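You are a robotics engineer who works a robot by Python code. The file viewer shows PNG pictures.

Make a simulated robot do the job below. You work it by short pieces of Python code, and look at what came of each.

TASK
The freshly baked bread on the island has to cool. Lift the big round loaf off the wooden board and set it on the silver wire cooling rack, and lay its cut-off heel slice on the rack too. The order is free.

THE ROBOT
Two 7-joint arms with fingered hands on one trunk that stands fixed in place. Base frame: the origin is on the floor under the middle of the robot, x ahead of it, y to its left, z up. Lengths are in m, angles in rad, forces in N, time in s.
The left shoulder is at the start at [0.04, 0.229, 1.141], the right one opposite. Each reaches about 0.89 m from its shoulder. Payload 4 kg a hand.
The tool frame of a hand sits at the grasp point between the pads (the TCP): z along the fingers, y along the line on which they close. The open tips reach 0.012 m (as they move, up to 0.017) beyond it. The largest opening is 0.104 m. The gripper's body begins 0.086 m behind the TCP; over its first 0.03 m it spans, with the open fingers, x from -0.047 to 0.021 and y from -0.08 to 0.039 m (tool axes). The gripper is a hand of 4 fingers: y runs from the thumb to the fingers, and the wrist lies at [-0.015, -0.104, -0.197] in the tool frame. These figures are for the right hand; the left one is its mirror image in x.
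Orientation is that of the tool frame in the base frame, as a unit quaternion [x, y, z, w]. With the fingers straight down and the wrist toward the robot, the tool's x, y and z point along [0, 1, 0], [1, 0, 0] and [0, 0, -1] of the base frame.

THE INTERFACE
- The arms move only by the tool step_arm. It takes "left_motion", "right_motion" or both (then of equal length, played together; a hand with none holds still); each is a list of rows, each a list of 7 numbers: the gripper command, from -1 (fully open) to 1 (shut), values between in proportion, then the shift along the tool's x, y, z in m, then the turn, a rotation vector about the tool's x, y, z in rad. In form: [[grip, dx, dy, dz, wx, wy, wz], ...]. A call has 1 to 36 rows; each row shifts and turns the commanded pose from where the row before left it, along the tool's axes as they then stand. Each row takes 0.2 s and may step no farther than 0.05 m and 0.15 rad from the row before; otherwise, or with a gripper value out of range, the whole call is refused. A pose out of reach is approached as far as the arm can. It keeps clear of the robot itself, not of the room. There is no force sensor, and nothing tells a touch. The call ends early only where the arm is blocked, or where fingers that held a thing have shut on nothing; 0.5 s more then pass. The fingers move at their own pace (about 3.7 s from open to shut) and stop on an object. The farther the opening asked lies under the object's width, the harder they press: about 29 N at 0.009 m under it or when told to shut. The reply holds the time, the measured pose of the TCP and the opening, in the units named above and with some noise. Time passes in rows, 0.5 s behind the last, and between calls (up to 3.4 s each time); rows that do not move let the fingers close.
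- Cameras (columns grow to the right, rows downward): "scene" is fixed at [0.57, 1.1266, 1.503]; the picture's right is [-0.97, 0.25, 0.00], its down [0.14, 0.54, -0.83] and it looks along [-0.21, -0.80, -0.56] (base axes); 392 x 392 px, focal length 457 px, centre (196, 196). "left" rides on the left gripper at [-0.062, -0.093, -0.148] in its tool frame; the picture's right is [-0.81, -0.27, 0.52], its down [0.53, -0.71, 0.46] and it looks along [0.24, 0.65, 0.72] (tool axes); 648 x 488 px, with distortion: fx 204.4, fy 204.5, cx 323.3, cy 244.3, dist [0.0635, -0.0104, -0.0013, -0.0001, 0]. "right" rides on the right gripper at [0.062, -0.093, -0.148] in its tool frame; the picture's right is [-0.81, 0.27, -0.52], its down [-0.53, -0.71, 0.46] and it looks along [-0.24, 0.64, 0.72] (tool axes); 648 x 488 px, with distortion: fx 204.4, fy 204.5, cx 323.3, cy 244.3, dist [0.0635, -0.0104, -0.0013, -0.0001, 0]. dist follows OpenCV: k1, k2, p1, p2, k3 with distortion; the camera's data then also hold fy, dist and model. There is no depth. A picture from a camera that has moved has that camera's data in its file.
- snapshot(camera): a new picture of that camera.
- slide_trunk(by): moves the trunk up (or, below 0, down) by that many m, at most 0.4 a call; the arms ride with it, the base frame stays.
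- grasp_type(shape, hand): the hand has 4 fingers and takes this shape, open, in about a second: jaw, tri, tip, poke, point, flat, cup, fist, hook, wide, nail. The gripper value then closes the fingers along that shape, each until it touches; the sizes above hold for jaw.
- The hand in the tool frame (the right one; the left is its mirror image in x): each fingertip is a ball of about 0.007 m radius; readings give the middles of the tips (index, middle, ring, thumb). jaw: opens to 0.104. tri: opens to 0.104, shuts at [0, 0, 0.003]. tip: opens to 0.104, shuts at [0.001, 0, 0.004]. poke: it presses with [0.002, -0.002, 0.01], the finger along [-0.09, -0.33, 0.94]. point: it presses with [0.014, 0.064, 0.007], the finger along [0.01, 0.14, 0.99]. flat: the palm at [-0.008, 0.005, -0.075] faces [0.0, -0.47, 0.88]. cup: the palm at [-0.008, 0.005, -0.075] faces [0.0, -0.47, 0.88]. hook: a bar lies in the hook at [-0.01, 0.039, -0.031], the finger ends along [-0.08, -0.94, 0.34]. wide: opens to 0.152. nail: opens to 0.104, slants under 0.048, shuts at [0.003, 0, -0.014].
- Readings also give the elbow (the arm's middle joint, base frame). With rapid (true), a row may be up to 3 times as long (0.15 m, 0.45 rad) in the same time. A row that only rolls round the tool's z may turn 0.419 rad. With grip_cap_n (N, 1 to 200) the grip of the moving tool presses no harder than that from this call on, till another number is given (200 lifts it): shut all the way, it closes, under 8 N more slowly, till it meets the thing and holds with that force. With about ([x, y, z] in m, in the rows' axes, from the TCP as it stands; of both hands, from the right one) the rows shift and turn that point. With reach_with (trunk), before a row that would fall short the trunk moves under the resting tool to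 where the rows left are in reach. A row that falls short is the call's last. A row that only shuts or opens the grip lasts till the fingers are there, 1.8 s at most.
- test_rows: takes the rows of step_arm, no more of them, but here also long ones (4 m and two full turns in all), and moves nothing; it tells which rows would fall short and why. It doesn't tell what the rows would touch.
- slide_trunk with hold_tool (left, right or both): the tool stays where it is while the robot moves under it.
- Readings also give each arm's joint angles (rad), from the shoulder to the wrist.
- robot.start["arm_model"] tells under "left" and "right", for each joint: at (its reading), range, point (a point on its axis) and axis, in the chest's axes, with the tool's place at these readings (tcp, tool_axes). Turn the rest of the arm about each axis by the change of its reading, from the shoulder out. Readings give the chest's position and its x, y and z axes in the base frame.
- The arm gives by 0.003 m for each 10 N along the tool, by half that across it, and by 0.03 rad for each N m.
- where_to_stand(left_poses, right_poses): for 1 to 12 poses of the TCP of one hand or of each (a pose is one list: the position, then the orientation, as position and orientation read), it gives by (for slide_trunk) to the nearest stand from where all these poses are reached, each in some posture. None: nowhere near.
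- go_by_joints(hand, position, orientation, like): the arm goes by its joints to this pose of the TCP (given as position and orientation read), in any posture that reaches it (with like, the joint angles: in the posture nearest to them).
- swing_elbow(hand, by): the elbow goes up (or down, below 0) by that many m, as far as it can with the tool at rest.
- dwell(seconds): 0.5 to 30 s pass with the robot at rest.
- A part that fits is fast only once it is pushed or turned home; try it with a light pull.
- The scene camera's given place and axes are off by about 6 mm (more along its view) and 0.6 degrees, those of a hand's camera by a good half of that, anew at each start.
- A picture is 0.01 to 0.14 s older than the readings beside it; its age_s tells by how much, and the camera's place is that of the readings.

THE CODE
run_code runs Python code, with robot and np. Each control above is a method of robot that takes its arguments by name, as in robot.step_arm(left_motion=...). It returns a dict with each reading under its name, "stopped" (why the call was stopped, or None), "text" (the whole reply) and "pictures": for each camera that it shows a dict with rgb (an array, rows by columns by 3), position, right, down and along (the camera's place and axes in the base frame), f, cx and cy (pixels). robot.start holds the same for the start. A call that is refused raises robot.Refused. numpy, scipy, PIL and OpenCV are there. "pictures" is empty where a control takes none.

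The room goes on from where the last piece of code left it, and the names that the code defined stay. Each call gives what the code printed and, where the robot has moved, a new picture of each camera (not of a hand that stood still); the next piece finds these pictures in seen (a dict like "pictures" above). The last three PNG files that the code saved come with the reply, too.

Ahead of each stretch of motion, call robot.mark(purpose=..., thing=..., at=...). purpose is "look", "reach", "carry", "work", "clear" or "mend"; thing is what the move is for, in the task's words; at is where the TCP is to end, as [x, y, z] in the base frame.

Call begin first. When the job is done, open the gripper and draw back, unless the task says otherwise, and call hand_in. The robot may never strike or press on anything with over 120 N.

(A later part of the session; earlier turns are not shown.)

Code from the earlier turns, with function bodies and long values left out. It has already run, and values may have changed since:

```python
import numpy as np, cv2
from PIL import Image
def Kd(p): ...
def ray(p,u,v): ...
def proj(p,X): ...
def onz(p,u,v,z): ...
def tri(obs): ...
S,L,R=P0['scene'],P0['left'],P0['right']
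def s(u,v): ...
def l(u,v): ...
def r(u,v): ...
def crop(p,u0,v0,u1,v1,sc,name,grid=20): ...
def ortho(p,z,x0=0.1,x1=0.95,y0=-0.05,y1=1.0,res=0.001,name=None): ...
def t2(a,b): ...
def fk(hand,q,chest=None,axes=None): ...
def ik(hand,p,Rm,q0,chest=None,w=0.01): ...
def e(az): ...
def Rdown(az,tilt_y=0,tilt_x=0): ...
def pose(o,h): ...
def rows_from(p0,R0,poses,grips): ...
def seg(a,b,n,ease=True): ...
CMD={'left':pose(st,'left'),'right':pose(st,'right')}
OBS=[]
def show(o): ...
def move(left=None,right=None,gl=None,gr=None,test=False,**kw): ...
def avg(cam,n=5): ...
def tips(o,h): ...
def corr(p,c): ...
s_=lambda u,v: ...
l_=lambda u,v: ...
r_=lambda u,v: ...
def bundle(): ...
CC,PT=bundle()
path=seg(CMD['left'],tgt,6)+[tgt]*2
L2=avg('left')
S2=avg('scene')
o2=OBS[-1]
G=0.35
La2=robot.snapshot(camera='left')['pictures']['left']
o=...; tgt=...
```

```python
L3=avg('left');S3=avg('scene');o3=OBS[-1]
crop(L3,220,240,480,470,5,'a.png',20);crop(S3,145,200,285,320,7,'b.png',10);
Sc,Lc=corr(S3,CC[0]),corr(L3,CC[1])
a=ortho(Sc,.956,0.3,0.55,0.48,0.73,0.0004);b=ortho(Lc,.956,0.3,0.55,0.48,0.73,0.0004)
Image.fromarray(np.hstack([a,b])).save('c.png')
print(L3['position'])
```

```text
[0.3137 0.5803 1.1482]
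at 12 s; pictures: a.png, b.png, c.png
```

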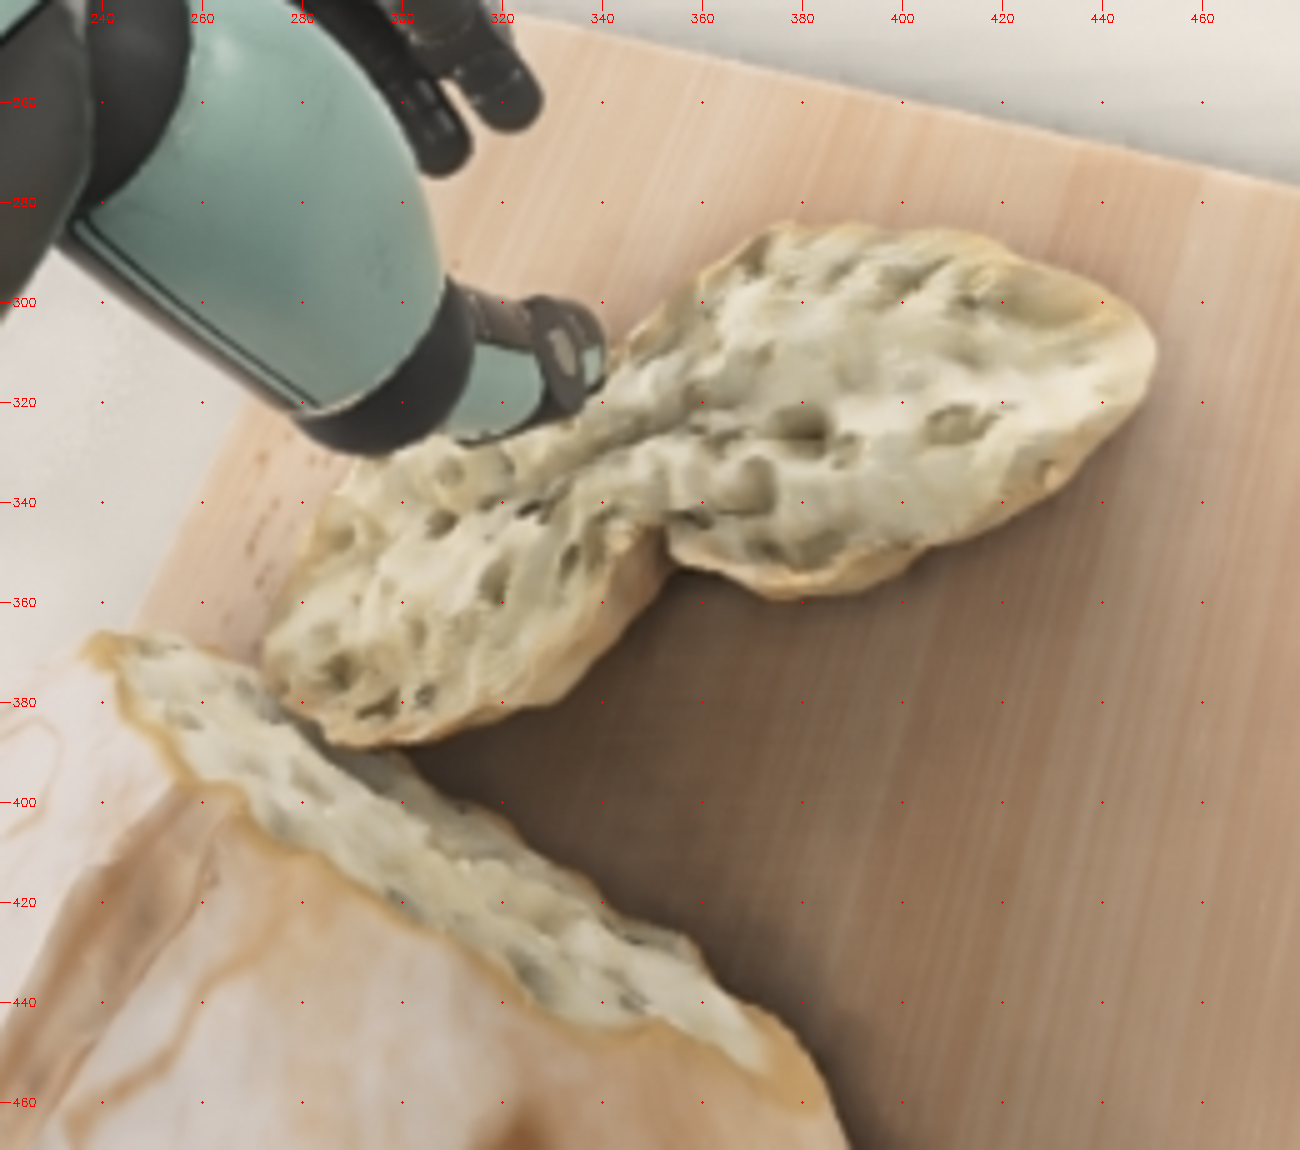

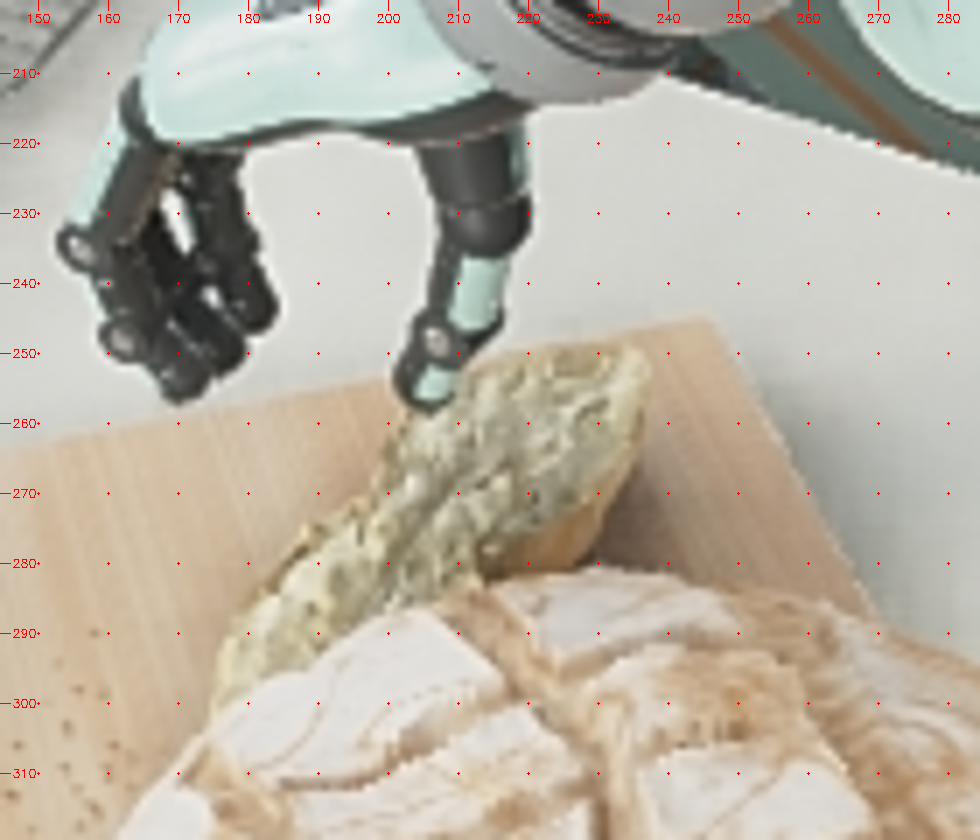

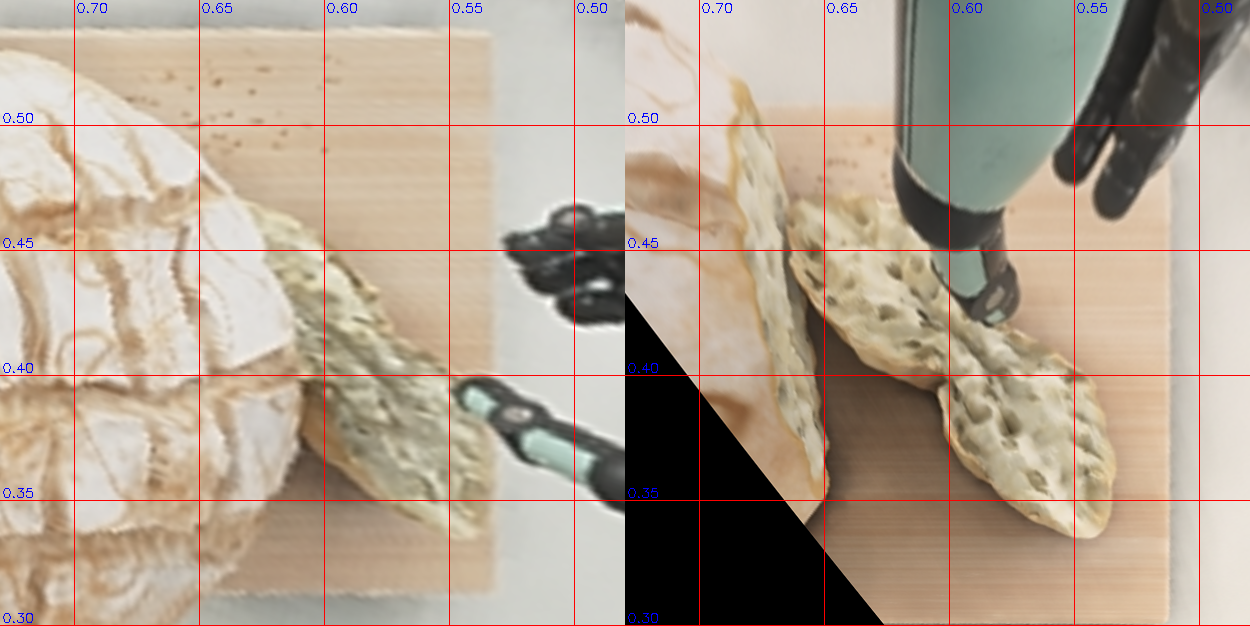

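```python
o=robot.dwell(seconds=6)
L4=avg('left');S4=avg('scene')
a=ortho(corr(L3,CC[1]),.96,0.3,0.55,0.48,0.73,0.0004);b=ortho(corr(L4,CC[1]),.96,0.3,0.55,0.48,0.73,0.0004)
Image.fromarray(np.hstack([a,b])).save('c.png')
c1=lambda p:corr(p,CC[1]); c0=lambda p:corr(p,CC[0])
print('board corner',tri([(c1(L),388,426.5),(c1(L2),497,205),(c1(L3),522,286),(c0(S),246,245.7)]))
print('groove mid end',tri([(c1(L),259,368),(c1(L3),260,398),(c0(S),211,285)]))
print('cut face -x end',tri([(c1(L),285.5,414),(c1(L3),373,454)]))
print('cut face +x end',tri([(c1(L),265,335.5),(c1(L3),243,368)]))
print('slice tip',tri([(c1(L3),451,310),(c0(S3),236.5,249.5)]))
print('slice notch',tri([(c1(L3),349,344),(c0(S3),214,277.5)]))
print('slice hole',tri([(c1(L3),381,324),(c0(S3),219,263)]))
```

```text
board corner (array([0.3002, 0.5024, 0.9279]), [0.0007, 0.0006, 0.0008, 0.0009])
groove mid end (array([0.4237, 0.6581, 1.0087]), [0.0023, 0.0023, 0.0046])
cut face -x end (array([0.3576, 0.653 , 0.9594]), [0.0002, 0.0002])
cut face +x end (array([0.4915, 0.6707, 0.9737]), [0.0004, 0.0004])
slice tip (array([0.3353, 0.5436, 0.9598]), [0.0006, 0.0006])
slice notch (array([0.3972, 0.6019, 0.9629]), [0.0011, 0.0011])
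slice hole (array([0.378 , 0.5743, 0.9649]), [0.0008, 0.0008])
at 18 s; pictures: scene, c.png
```

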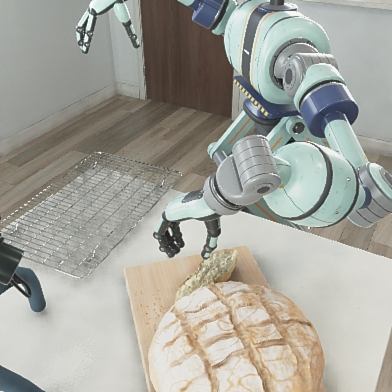

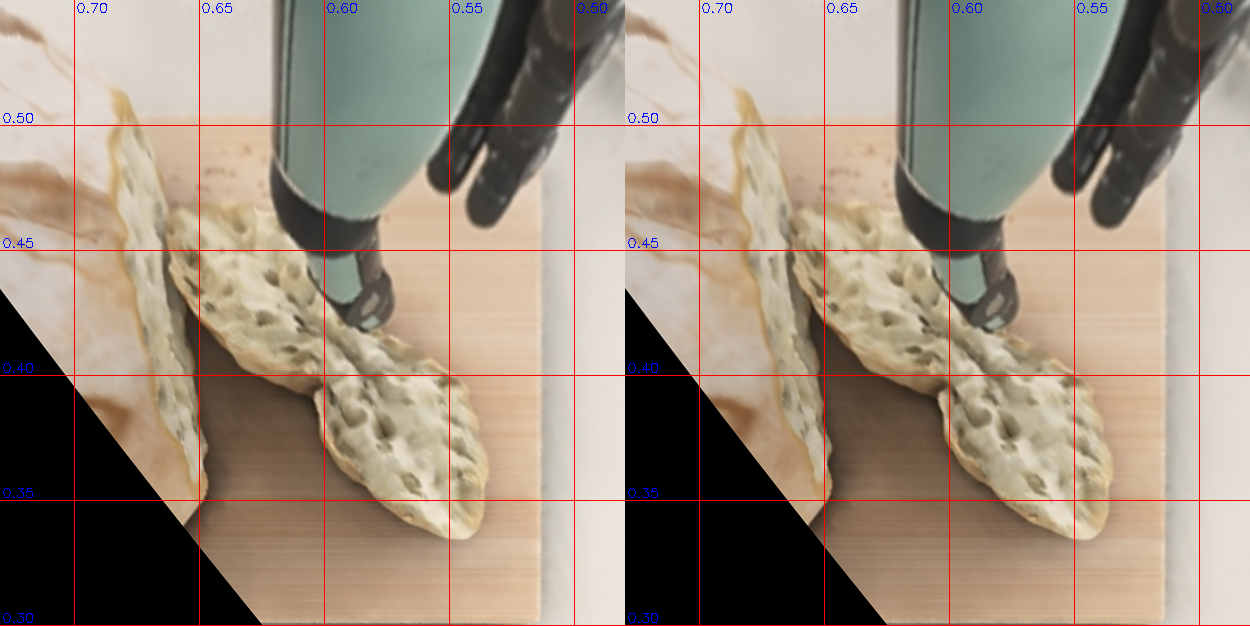

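```python
tgt=(np.array([.4095,.588,.946]),Rdown(-48))
mid=(np.array([.411,.586,.982]),Rdown(-48))
robot.mark(purpose='mend',thing='heel slice',at=list(tgt[0]))
G=1-2*0.017/0.104
path=seg(CMD['left'],mid,3,False)+seg(mid,tgt,3)+[tgt]*2
o=move(left=path,gl=[-0.12]*6+[G,G],grip_cap_n=3)
```

```text
t 20.8 stopped None
left [0.4079 0.5876 0.9451] err [-0.0016 -0.0004 -0.0009] rot err [0.     0.     0.0016] w 0.0178 elbow [0.0705, 0.5509, 1.0225]
   q [0.033, 1.171, 0.524, 1.45, 1.653, -1.705, -1.002] tips [[-0.0058, 0.0152, 0.0045], [0.0107, 0.0162, 0.0043], [0.0279, 0.0129, 0.0005], [-0.0012, -0.0199, 0.0025]]
right [0.4771 0.051  1.1943] err [-0.001  -0.0009  0.0002] rot err [0. 0. 0.] w 0.1037 elbow [0.333, -0.2712, 1.3181]
   q [2.094, 0.208, -1.388, 1.691, -1.686, 1.742, -1.681] tips [[0.0052, 0.0583, 0.0031], [-0.0113, 0.0584, 0.0043], [-0.0279, 0.0588, -0.0003], [0.0002, -0.0586, 0.0019]]
chest [0.0155, 0.0002, 1.1423] [0.0134, 0.0, 0.9999]
at 21 s; pictures: scene, left
```

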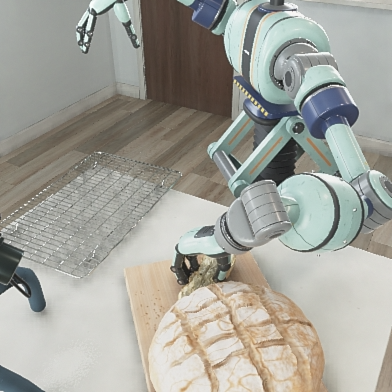

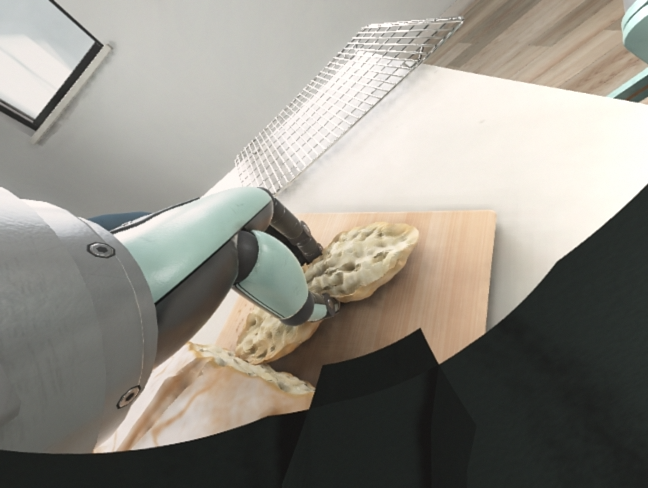

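```python
robot.mark(purpose='carry',thing='heel slice',at=[.668,.378,.945])
up=(np.array([.410,.585,.960]),Rdown(-48))
tgt=(np.array([.418,.568,0.992]),Rdown(-42))
o=move(left=seg(CMD['left'],up,2,False)+seg(up,tgt,3,False),gl=G)
```

```text
t 22.3 stopped None
left [0.4167 0.5667 0.9924] err [-0.0013 -0.0013  0.0004] rot err [0.0018 0.0008 0.0028] w 0.0149 elbow [0.0726, 0.5568, 1.0379]
   q [0.077, 1.206, 0.539, 1.55, 1.648, -1.703, -0.785] tips [[-0.0055, 0.0125, 0.0041], [0.0098, 0.014, 0.0038], [0.028, 0.0102, 0.0012], [0.0002, -0.0201, 0.0043]]
right [0.4771 0.051  1.1943] err [-0.001  -0.0009  0.0002] rot err [0. 0. 0.] w 0.1037 elbow [0.333, -0.2712, 1.3181]
   q [2.094, 0.208, -1.388, 1.691, -1.686, 1.742, -1.681] tips [[0.0052, 0.0583, 0.0031], [-0.0113, 0.0584, 0.0043], [-0.0279, 0.0588, -0.0003], [0.0002, -0.0586, 0.0019]]
chest [0.0155, 0.0002, 1.1423] [0.0134, 0.0, 0.9999]
at 22 s; pictures: scene, left
```

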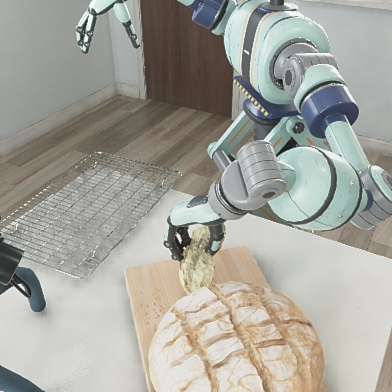

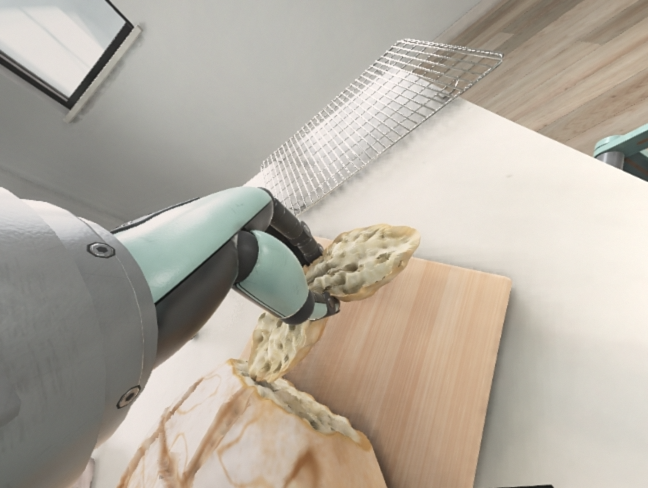

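```python
L5=avg('left');S5=avg('scene');o5=OBS[-1]
crop(L5,200,210,440,460,5,'a.png',20);
a=crop(S4,140,200,335,392,4,'b.png',20);b=crop(S5,140,200,335,392,4,'b.png',20)
Image.fromarray(np.hstack([a,b])).save('b.png')
a=crop(L4,220,330,380,470,5,'c.png',20);b=crop(L5,210,320,370,460,5,'c.png',20)
Image.fromarray(np.hstack([a,b])).save('c.png')
```

```text
at 22 s; pictures: a.png, b.png, c.png
```

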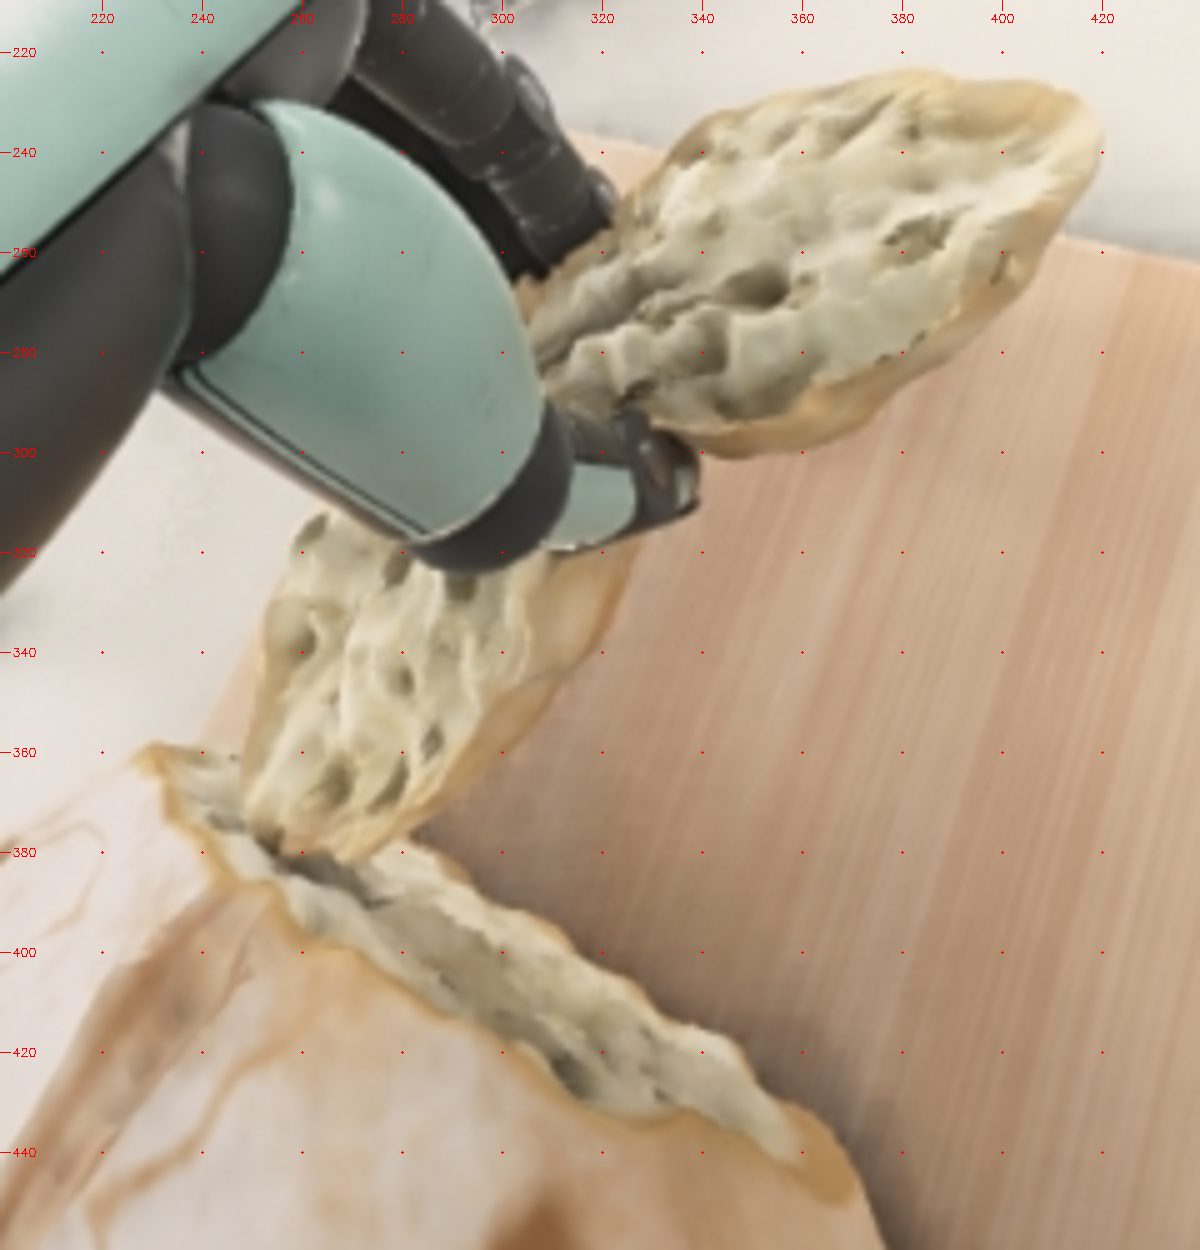

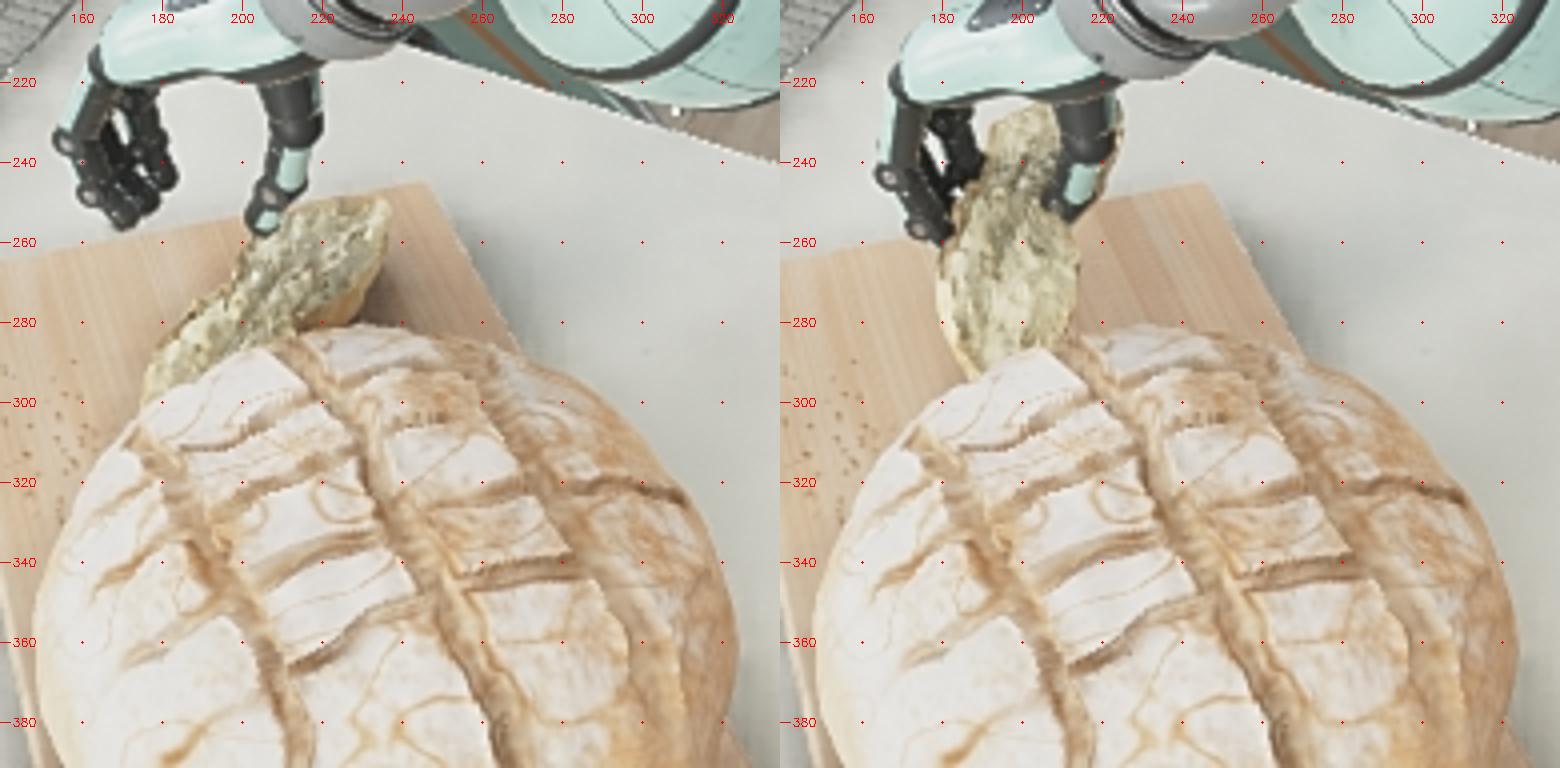

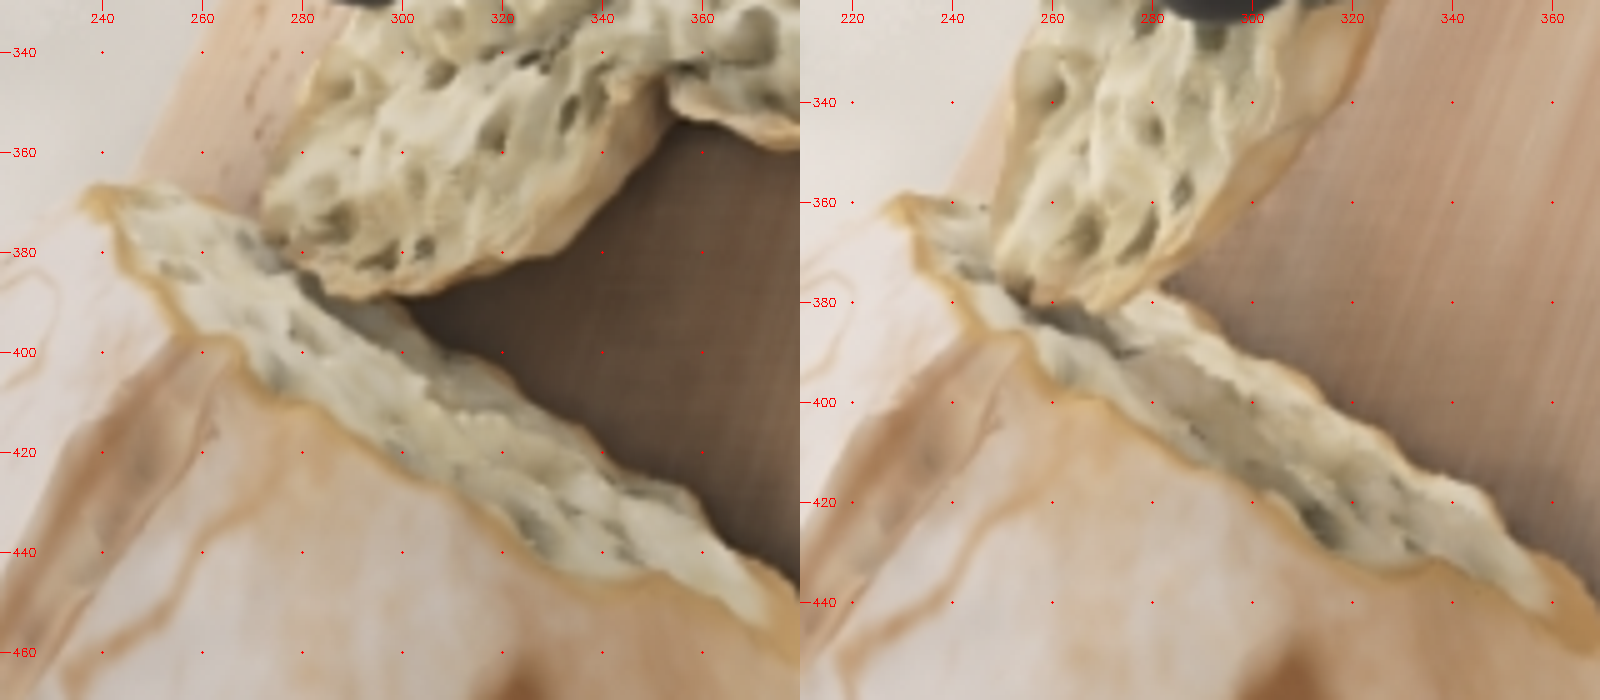

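```python
def ony(p,u,v,y):
    o,r=ray(p,u,v); return o+r*(y-o[1])/r[1]
for y in (.64,.65,.66,.665): print(y,ony(c1(L4),283,383,y),ony(c1(L5),260,380,y),ony(c0(S5),190,292,y))
print('hole',tri([(c1(L5),259,337),(c0(S5),186,273)]))
print('near tip',tri([(c1(L5),420,236),(c0(S5),228,222)]))
a=ortho(c0(S5),.985,0.3,0.55,0.48,0.73,0.0004);b=ortho(c1(L5),.985,0.3,0.55,0.48,0.73,0.0004)
Image.fromarray(np.hstack([a,b])).save('a.png')
d=np.abs(S5['rgb'].astype(int)-S4['rgb'].astype(int)).sum(2);Image.fromarray(np.clip(d*4,0,255).astype(np.uint8)).crop((120,220,340,392)).resize((880,688)).save('b.png')
crop(S5,165,215,245,310,11,'c.png',10);
```

```text
0.64 [0.4127 0.64   1.0085] [0.4043 0.64   1.0258] [0.4472 0.64   0.9805]
0.65 [0.4294 0.65   0.9855] [0.4213 0.65   1.0062] [0.4497 0.65   0.9912]
0.66 [0.4461 0.66   0.9626] [0.4383 0.66   0.9866] [0.4521 0.66   1.002 ]
0.665 [0.4544 0.665  0.9511] [0.4468 0.665  0.9768] [0.4534 0.665  1.0074]
hole (array([0.4469, 0.6276, 1.0059]), [0.0037, 0.0037])
near tip (array([0.3469, 0.5189, 1.0078]), [0.0017, 0.0017])
at 22 s; pictures: a.png, b.png, c.png
```

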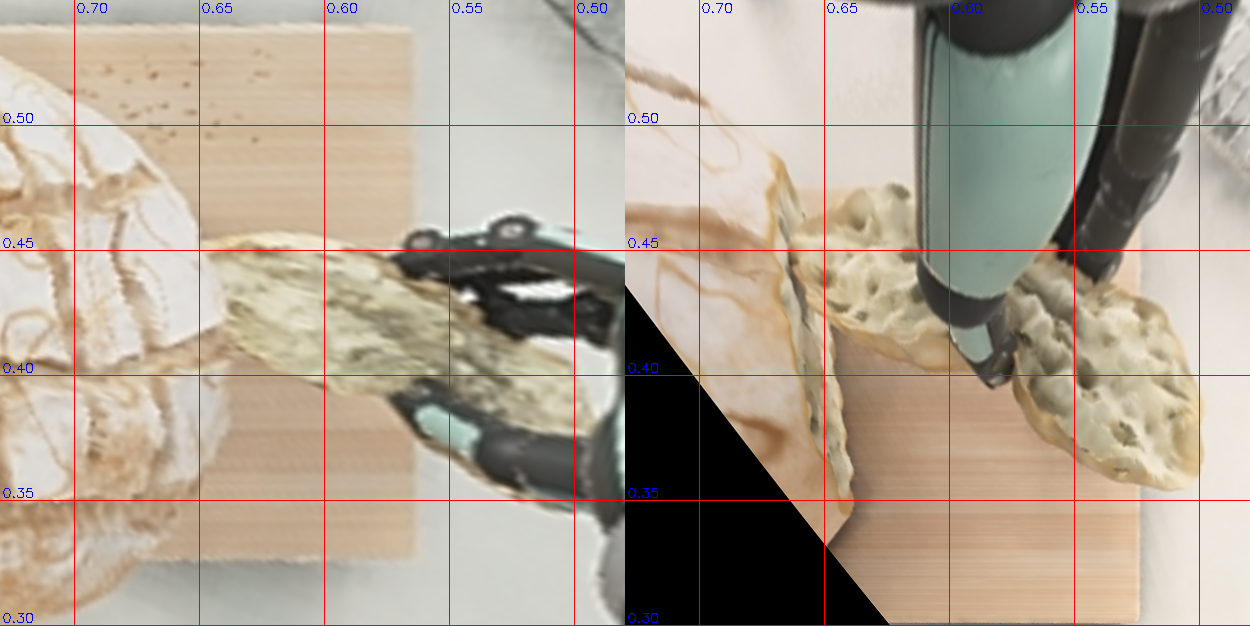

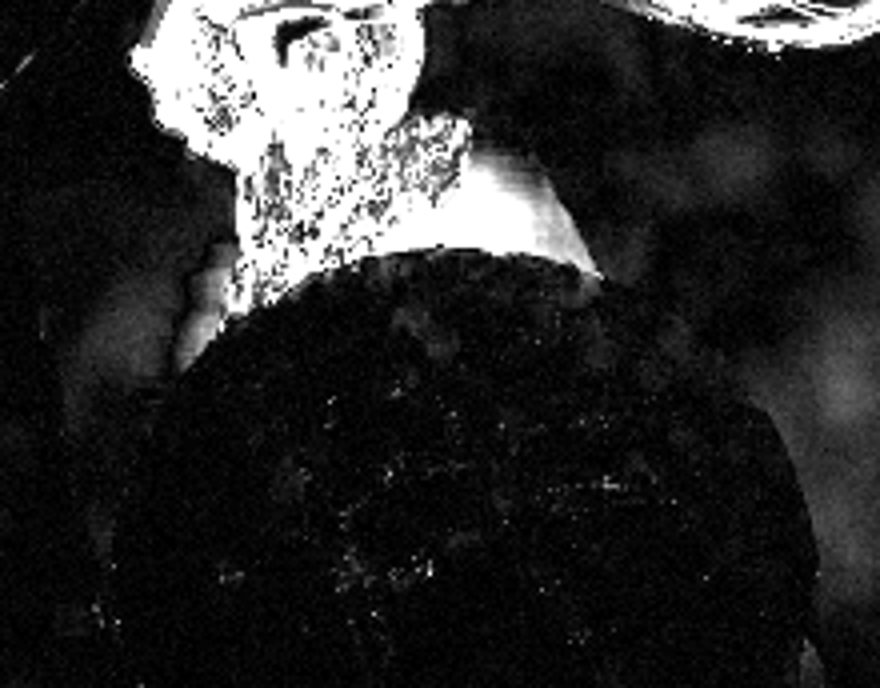

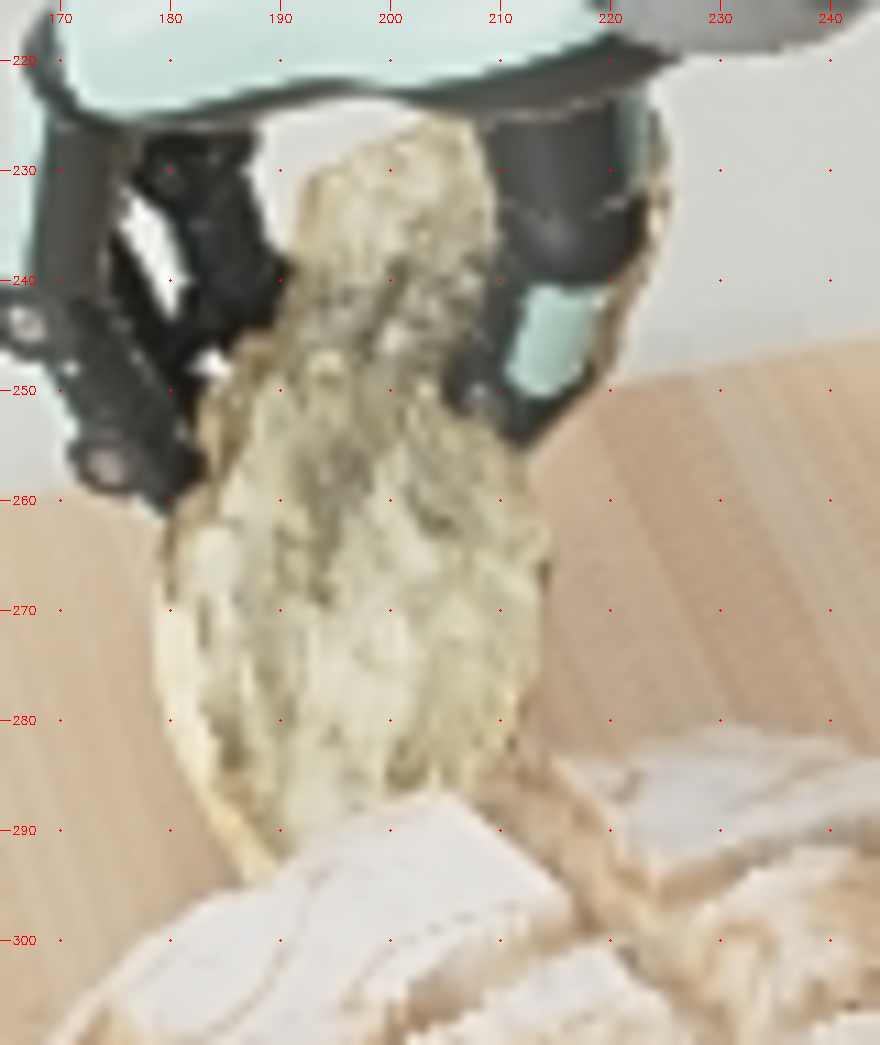

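```python
tgt=(np.array([.435,.535,0.992]),Rdown(-39))
o=move(left=seg(CMD['left'],tgt,4),gl=G)
```

```text
t 23.5 stopped None
left [0.434  0.5347 0.9932] err [-0.001  -0.0003  0.0012] rot err [-0.0009 -0.0027  0.0032] w 0.0145 elbow [0.0767, 0.5542, 1.0321]
   q [0.101, 1.201, 0.475, 1.649, 1.628, -1.628, -0.648] tips [[-0.0055, 0.0125, 0.0041], [0.0098, 0.014, 0.0038], [0.0279, 0.0094, 0.0009], [0.0001, -0.0191, 0.0036]]
right [0.4772 0.051  1.1942] err [-0.0009 -0.0009  0.0001] rot err [0. 0. 0.] w 0.1037 elbow [0.333, -0.2712, 1.3181]
   q [2.094, 0.208, -1.388, 1.691, -1.686, 1.742, -1.681] tips [[0.0052, 0.0583, 0.0031], [-0.0113, 0.0584, 0.0043], [-0.0279, 0.0588, -0.0003], [0.0002, -0.0586, 0.0019]]
chest [0.0157, 0.0002, 1.1423] [0.0136, 0.0, 0.9999]
at 24 s; pictures: scene, left
```

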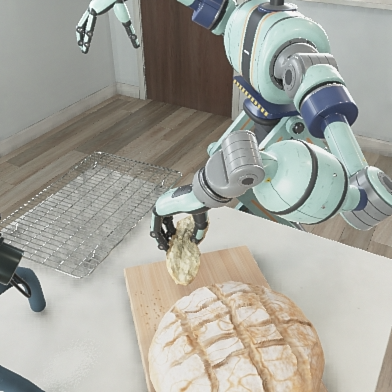

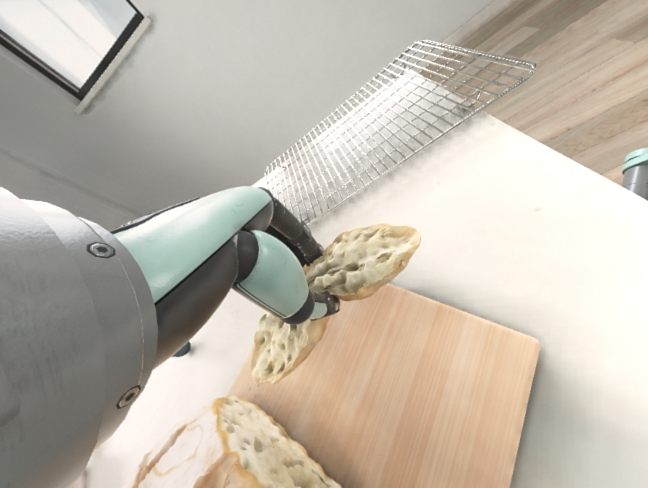

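```python
RC=np.array([.5756,.2728,.925]);RL=e(49);RW=e(139)
place=RC+0.152*RL;place[2]=.946
tgt=(place+[0,0,.034],Rdown(45))
path=seg(CMD['left'],tgt,14)
move(left=path,gl=G,test=True)
robot.mark(purpose='carry',thing='heel slice',at=list(place))
o=move(left=path,gl=G)
```

```text
every row is in reach
left fingertips at the last pose, as now bent (base frame): [[0.689, 0.394, 0.977], [0.677, 0.406, 0.977], [0.662, 0.414, 0.98], [0.662, 0.375, 0.977]]
t 26.9 stopped None
left [0.6745 0.387  0.9801] err [-0.0008 -0.0005  0.0001] rot err [0.0015 0.0037 0.0058] w 0.0144 elbow [0.3125, 0.4151, 1.033]
   q [1.112, 0.614, -0.592, 1.393, 0.374, -1.805, 0.965] tips [[-0.0055, 0.0125, 0.0041], [0.0098, 0.014, 0.0038], [0.0279, 0.0094, 0.0009], [0.0001, -0.0191, 0.0036]]
right [0.477  0.0511 1.1943] err [-0.0011 -0.0008  0.0002] rot err [0. 0. 0.] w 0.1037 elbow [0.3329, -0.2706, 1.3183]
   q [2.096, 0.208, -1.386, 1.689, -1.684, 1.744, -1.681] tips [[0.0052, 0.0583, 0.0031], [-0.0113, 0.0584, 0.0043], [-0.0279, 0.0588, -0.0003], [0.0002, -0.0586, 0.0019]]
chest [0.0158, 0.0009, 1.1408] [0.0137, 0.0001, 0.9999]
at 27 s; pictures: scene, left
```

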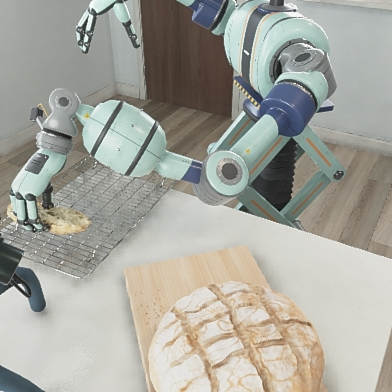

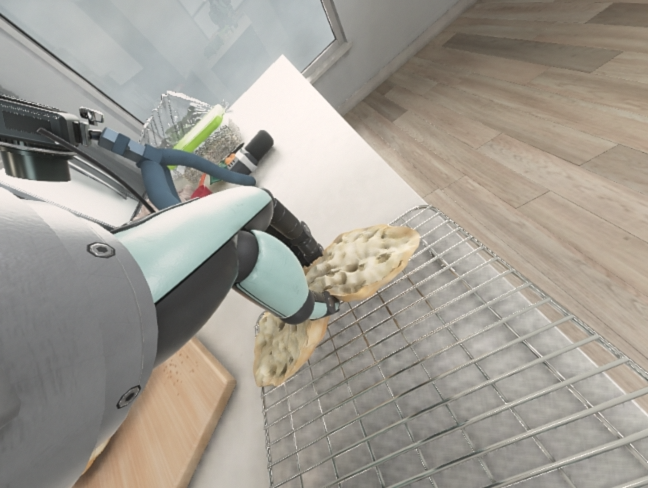

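```python
L6=avg('left');S6=avg('scene');R6=avg('right');c2=lambda p:corr(p,CC[2])
print(tri([(c1(L6),429,205),(c1(L),354,177.5),(c2(R),208.5,152)]))
ims=[]
for z in (.921,.927):
    a=ortho(c1(L6),z,0.5,0.85,0.2,0.55,0.0005);b=ortho(c2(R6),z,0.5,0.85,0.2,0.55,0.0005)
    ims.append(np.hstack([a,b]))
Image.fromarray(np.vstack(ims)).save('a.png')
crop(R6,0,0,300,260,4,'b.png')
crop(L6,0,60,300,260,4,'c.png');
```

```text
(array([0.7944, 0.3356, 0.9314]), [0.0013, 0.0011, 0.0008])
at 27 s; pictures: a.png, b.png, c.png
```

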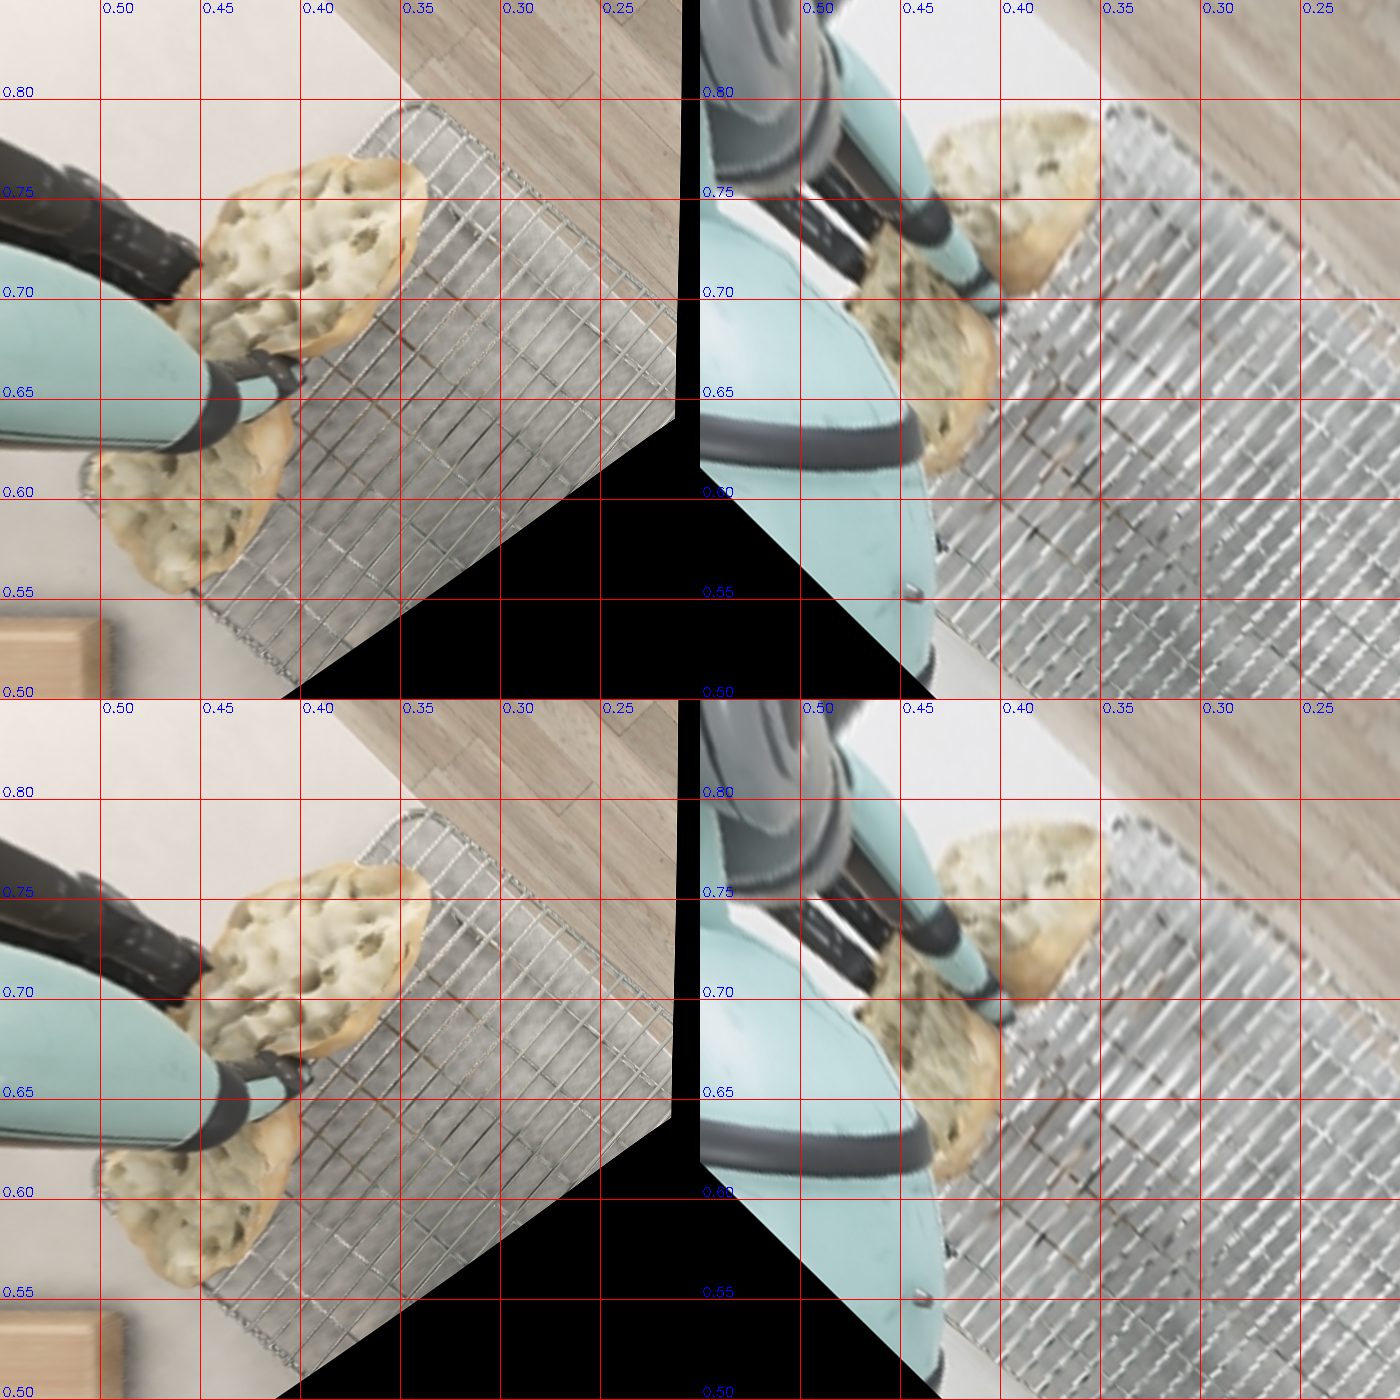

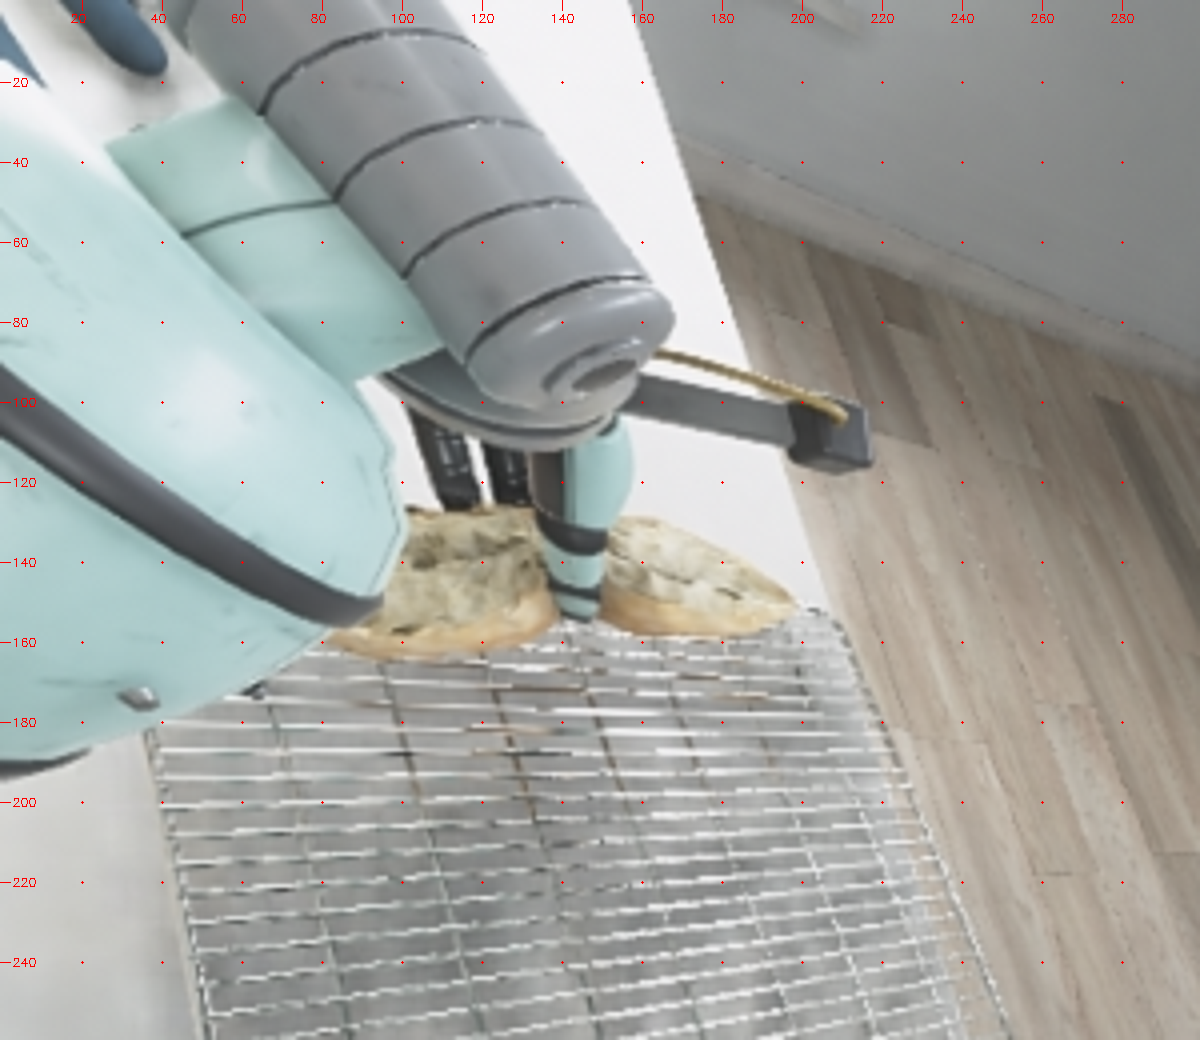

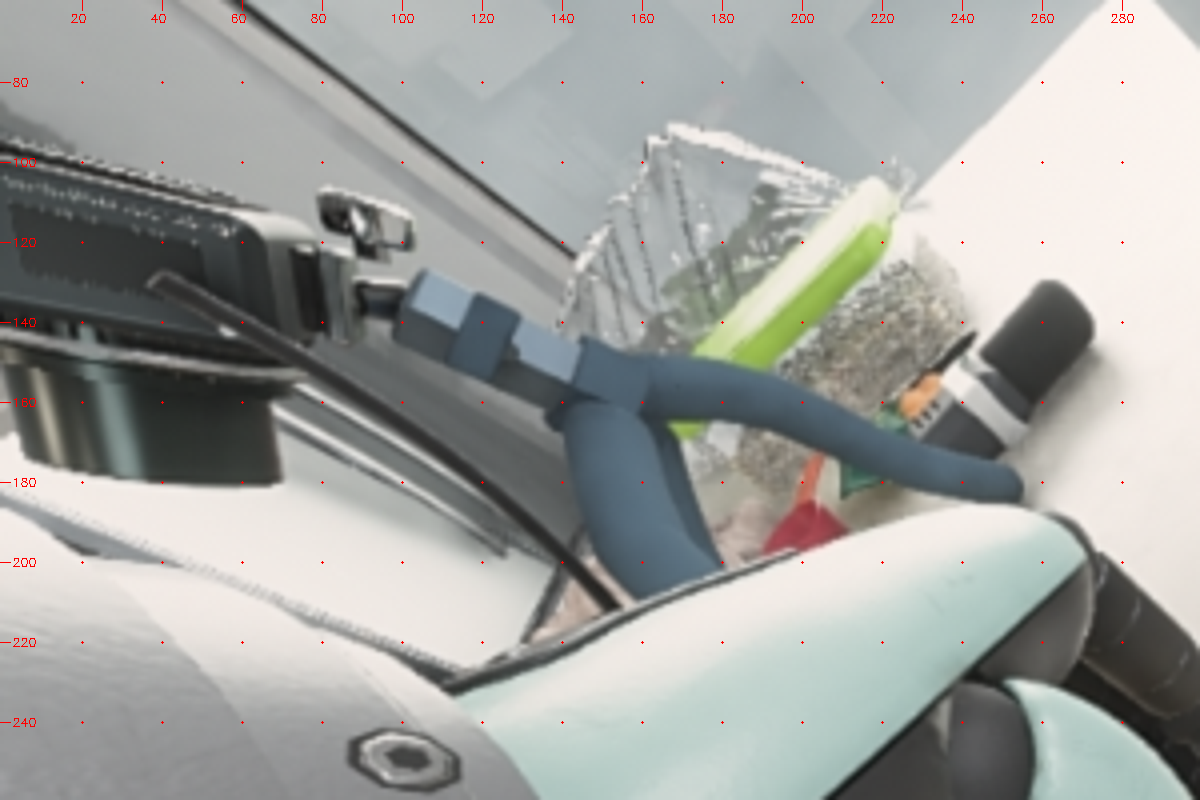

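```python
tgt=(place,Rdown(45))
o=move(left=seg(CMD['left'],tgt,4),gl=G)
robot.mark(purpose='clear',thing='heel slice',at=list(place+[0,0,.06]))
up=(place+[-.002,-.002,.06],Rdown(45))
o=move(left=[tgt]+seg(tgt,up,4),gl=-0.35)
```

```text
t 28.1 stopped None
left [0.6753 0.3877 0.9473] err [-0.      0.0002  0.0013] rot err [0.0008 0.0018 0.004 ] w 0.0144 elbow [0.3033, 0.4185, 1.0186]
   q [1.045, 0.618, -0.59, 1.398, 0.358, -1.749, 0.988] tips [[-0.0055, 0.0125, 0.0041], [0.0098, 0.014, 0.0038], [0.0279, 0.0094, 0.0009], [0.0001, -0.0191, 0.0036]]
right [0.4769 0.0508 1.1944] err [-0.0012 -0.0011  0.0003] rot err [0. 0. 0.] w 0.1037 elbow [0.3337, -0.2738, 1.3217]
   q [2.096, 0.208, -1.386, 1.689, -1.684, 1.744, -1.681] tips [[0.0052, 0.0583, 0.0031], [-0.0113, 0.0584, 0.0043], [-0.0279, 0.0588, -0.0003], [0.0002, -0.0586, 0.0019]]
chest [0.0157, 0.0008, 1.1408] [0.0136, -0.0001, 0.9999]
t 30.3 stopped None
left [0.6731 0.3869 1.0067] err [-0.0002  0.0014  0.0007] rot err [-0.0011  0.0026  0.004 ] w 0.0709 elbow [0.3216, 0.4131, 1.0458]
   q [1.154, 0.604, -0.574, 1.391, 0.37, -1.85, 0.935] tips [[-0.0066, 0.0423, 0.0048], [0.0117, 0.0419, 0.0041], [0.0272, 0.0419, 0.0001], [0.0, -0.044, 0.003]]
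right [0.477  0.0509 1.1943] err [-0.0011 -0.001   0.0002] rot err [0. 0. 0.] w 0.1037 elbow [0.3337, -0.2738, 1.3217]
   q [2.096, 0.208, -1.386, 1.689, -1.684, 1.744, -1.681] tips [[0.0052, 0.0583, 0.0031], [-0.0113, 0.0584, 0.0043], [-0.0279, 0.0588, -0.0003], [0.0002, -0.0586, 0.0019]]
chest [0.0158, 0.0008, 1.1408] [0.0137, -0.0001, 0.9999]
at 30 s; pictures: scene, left
```

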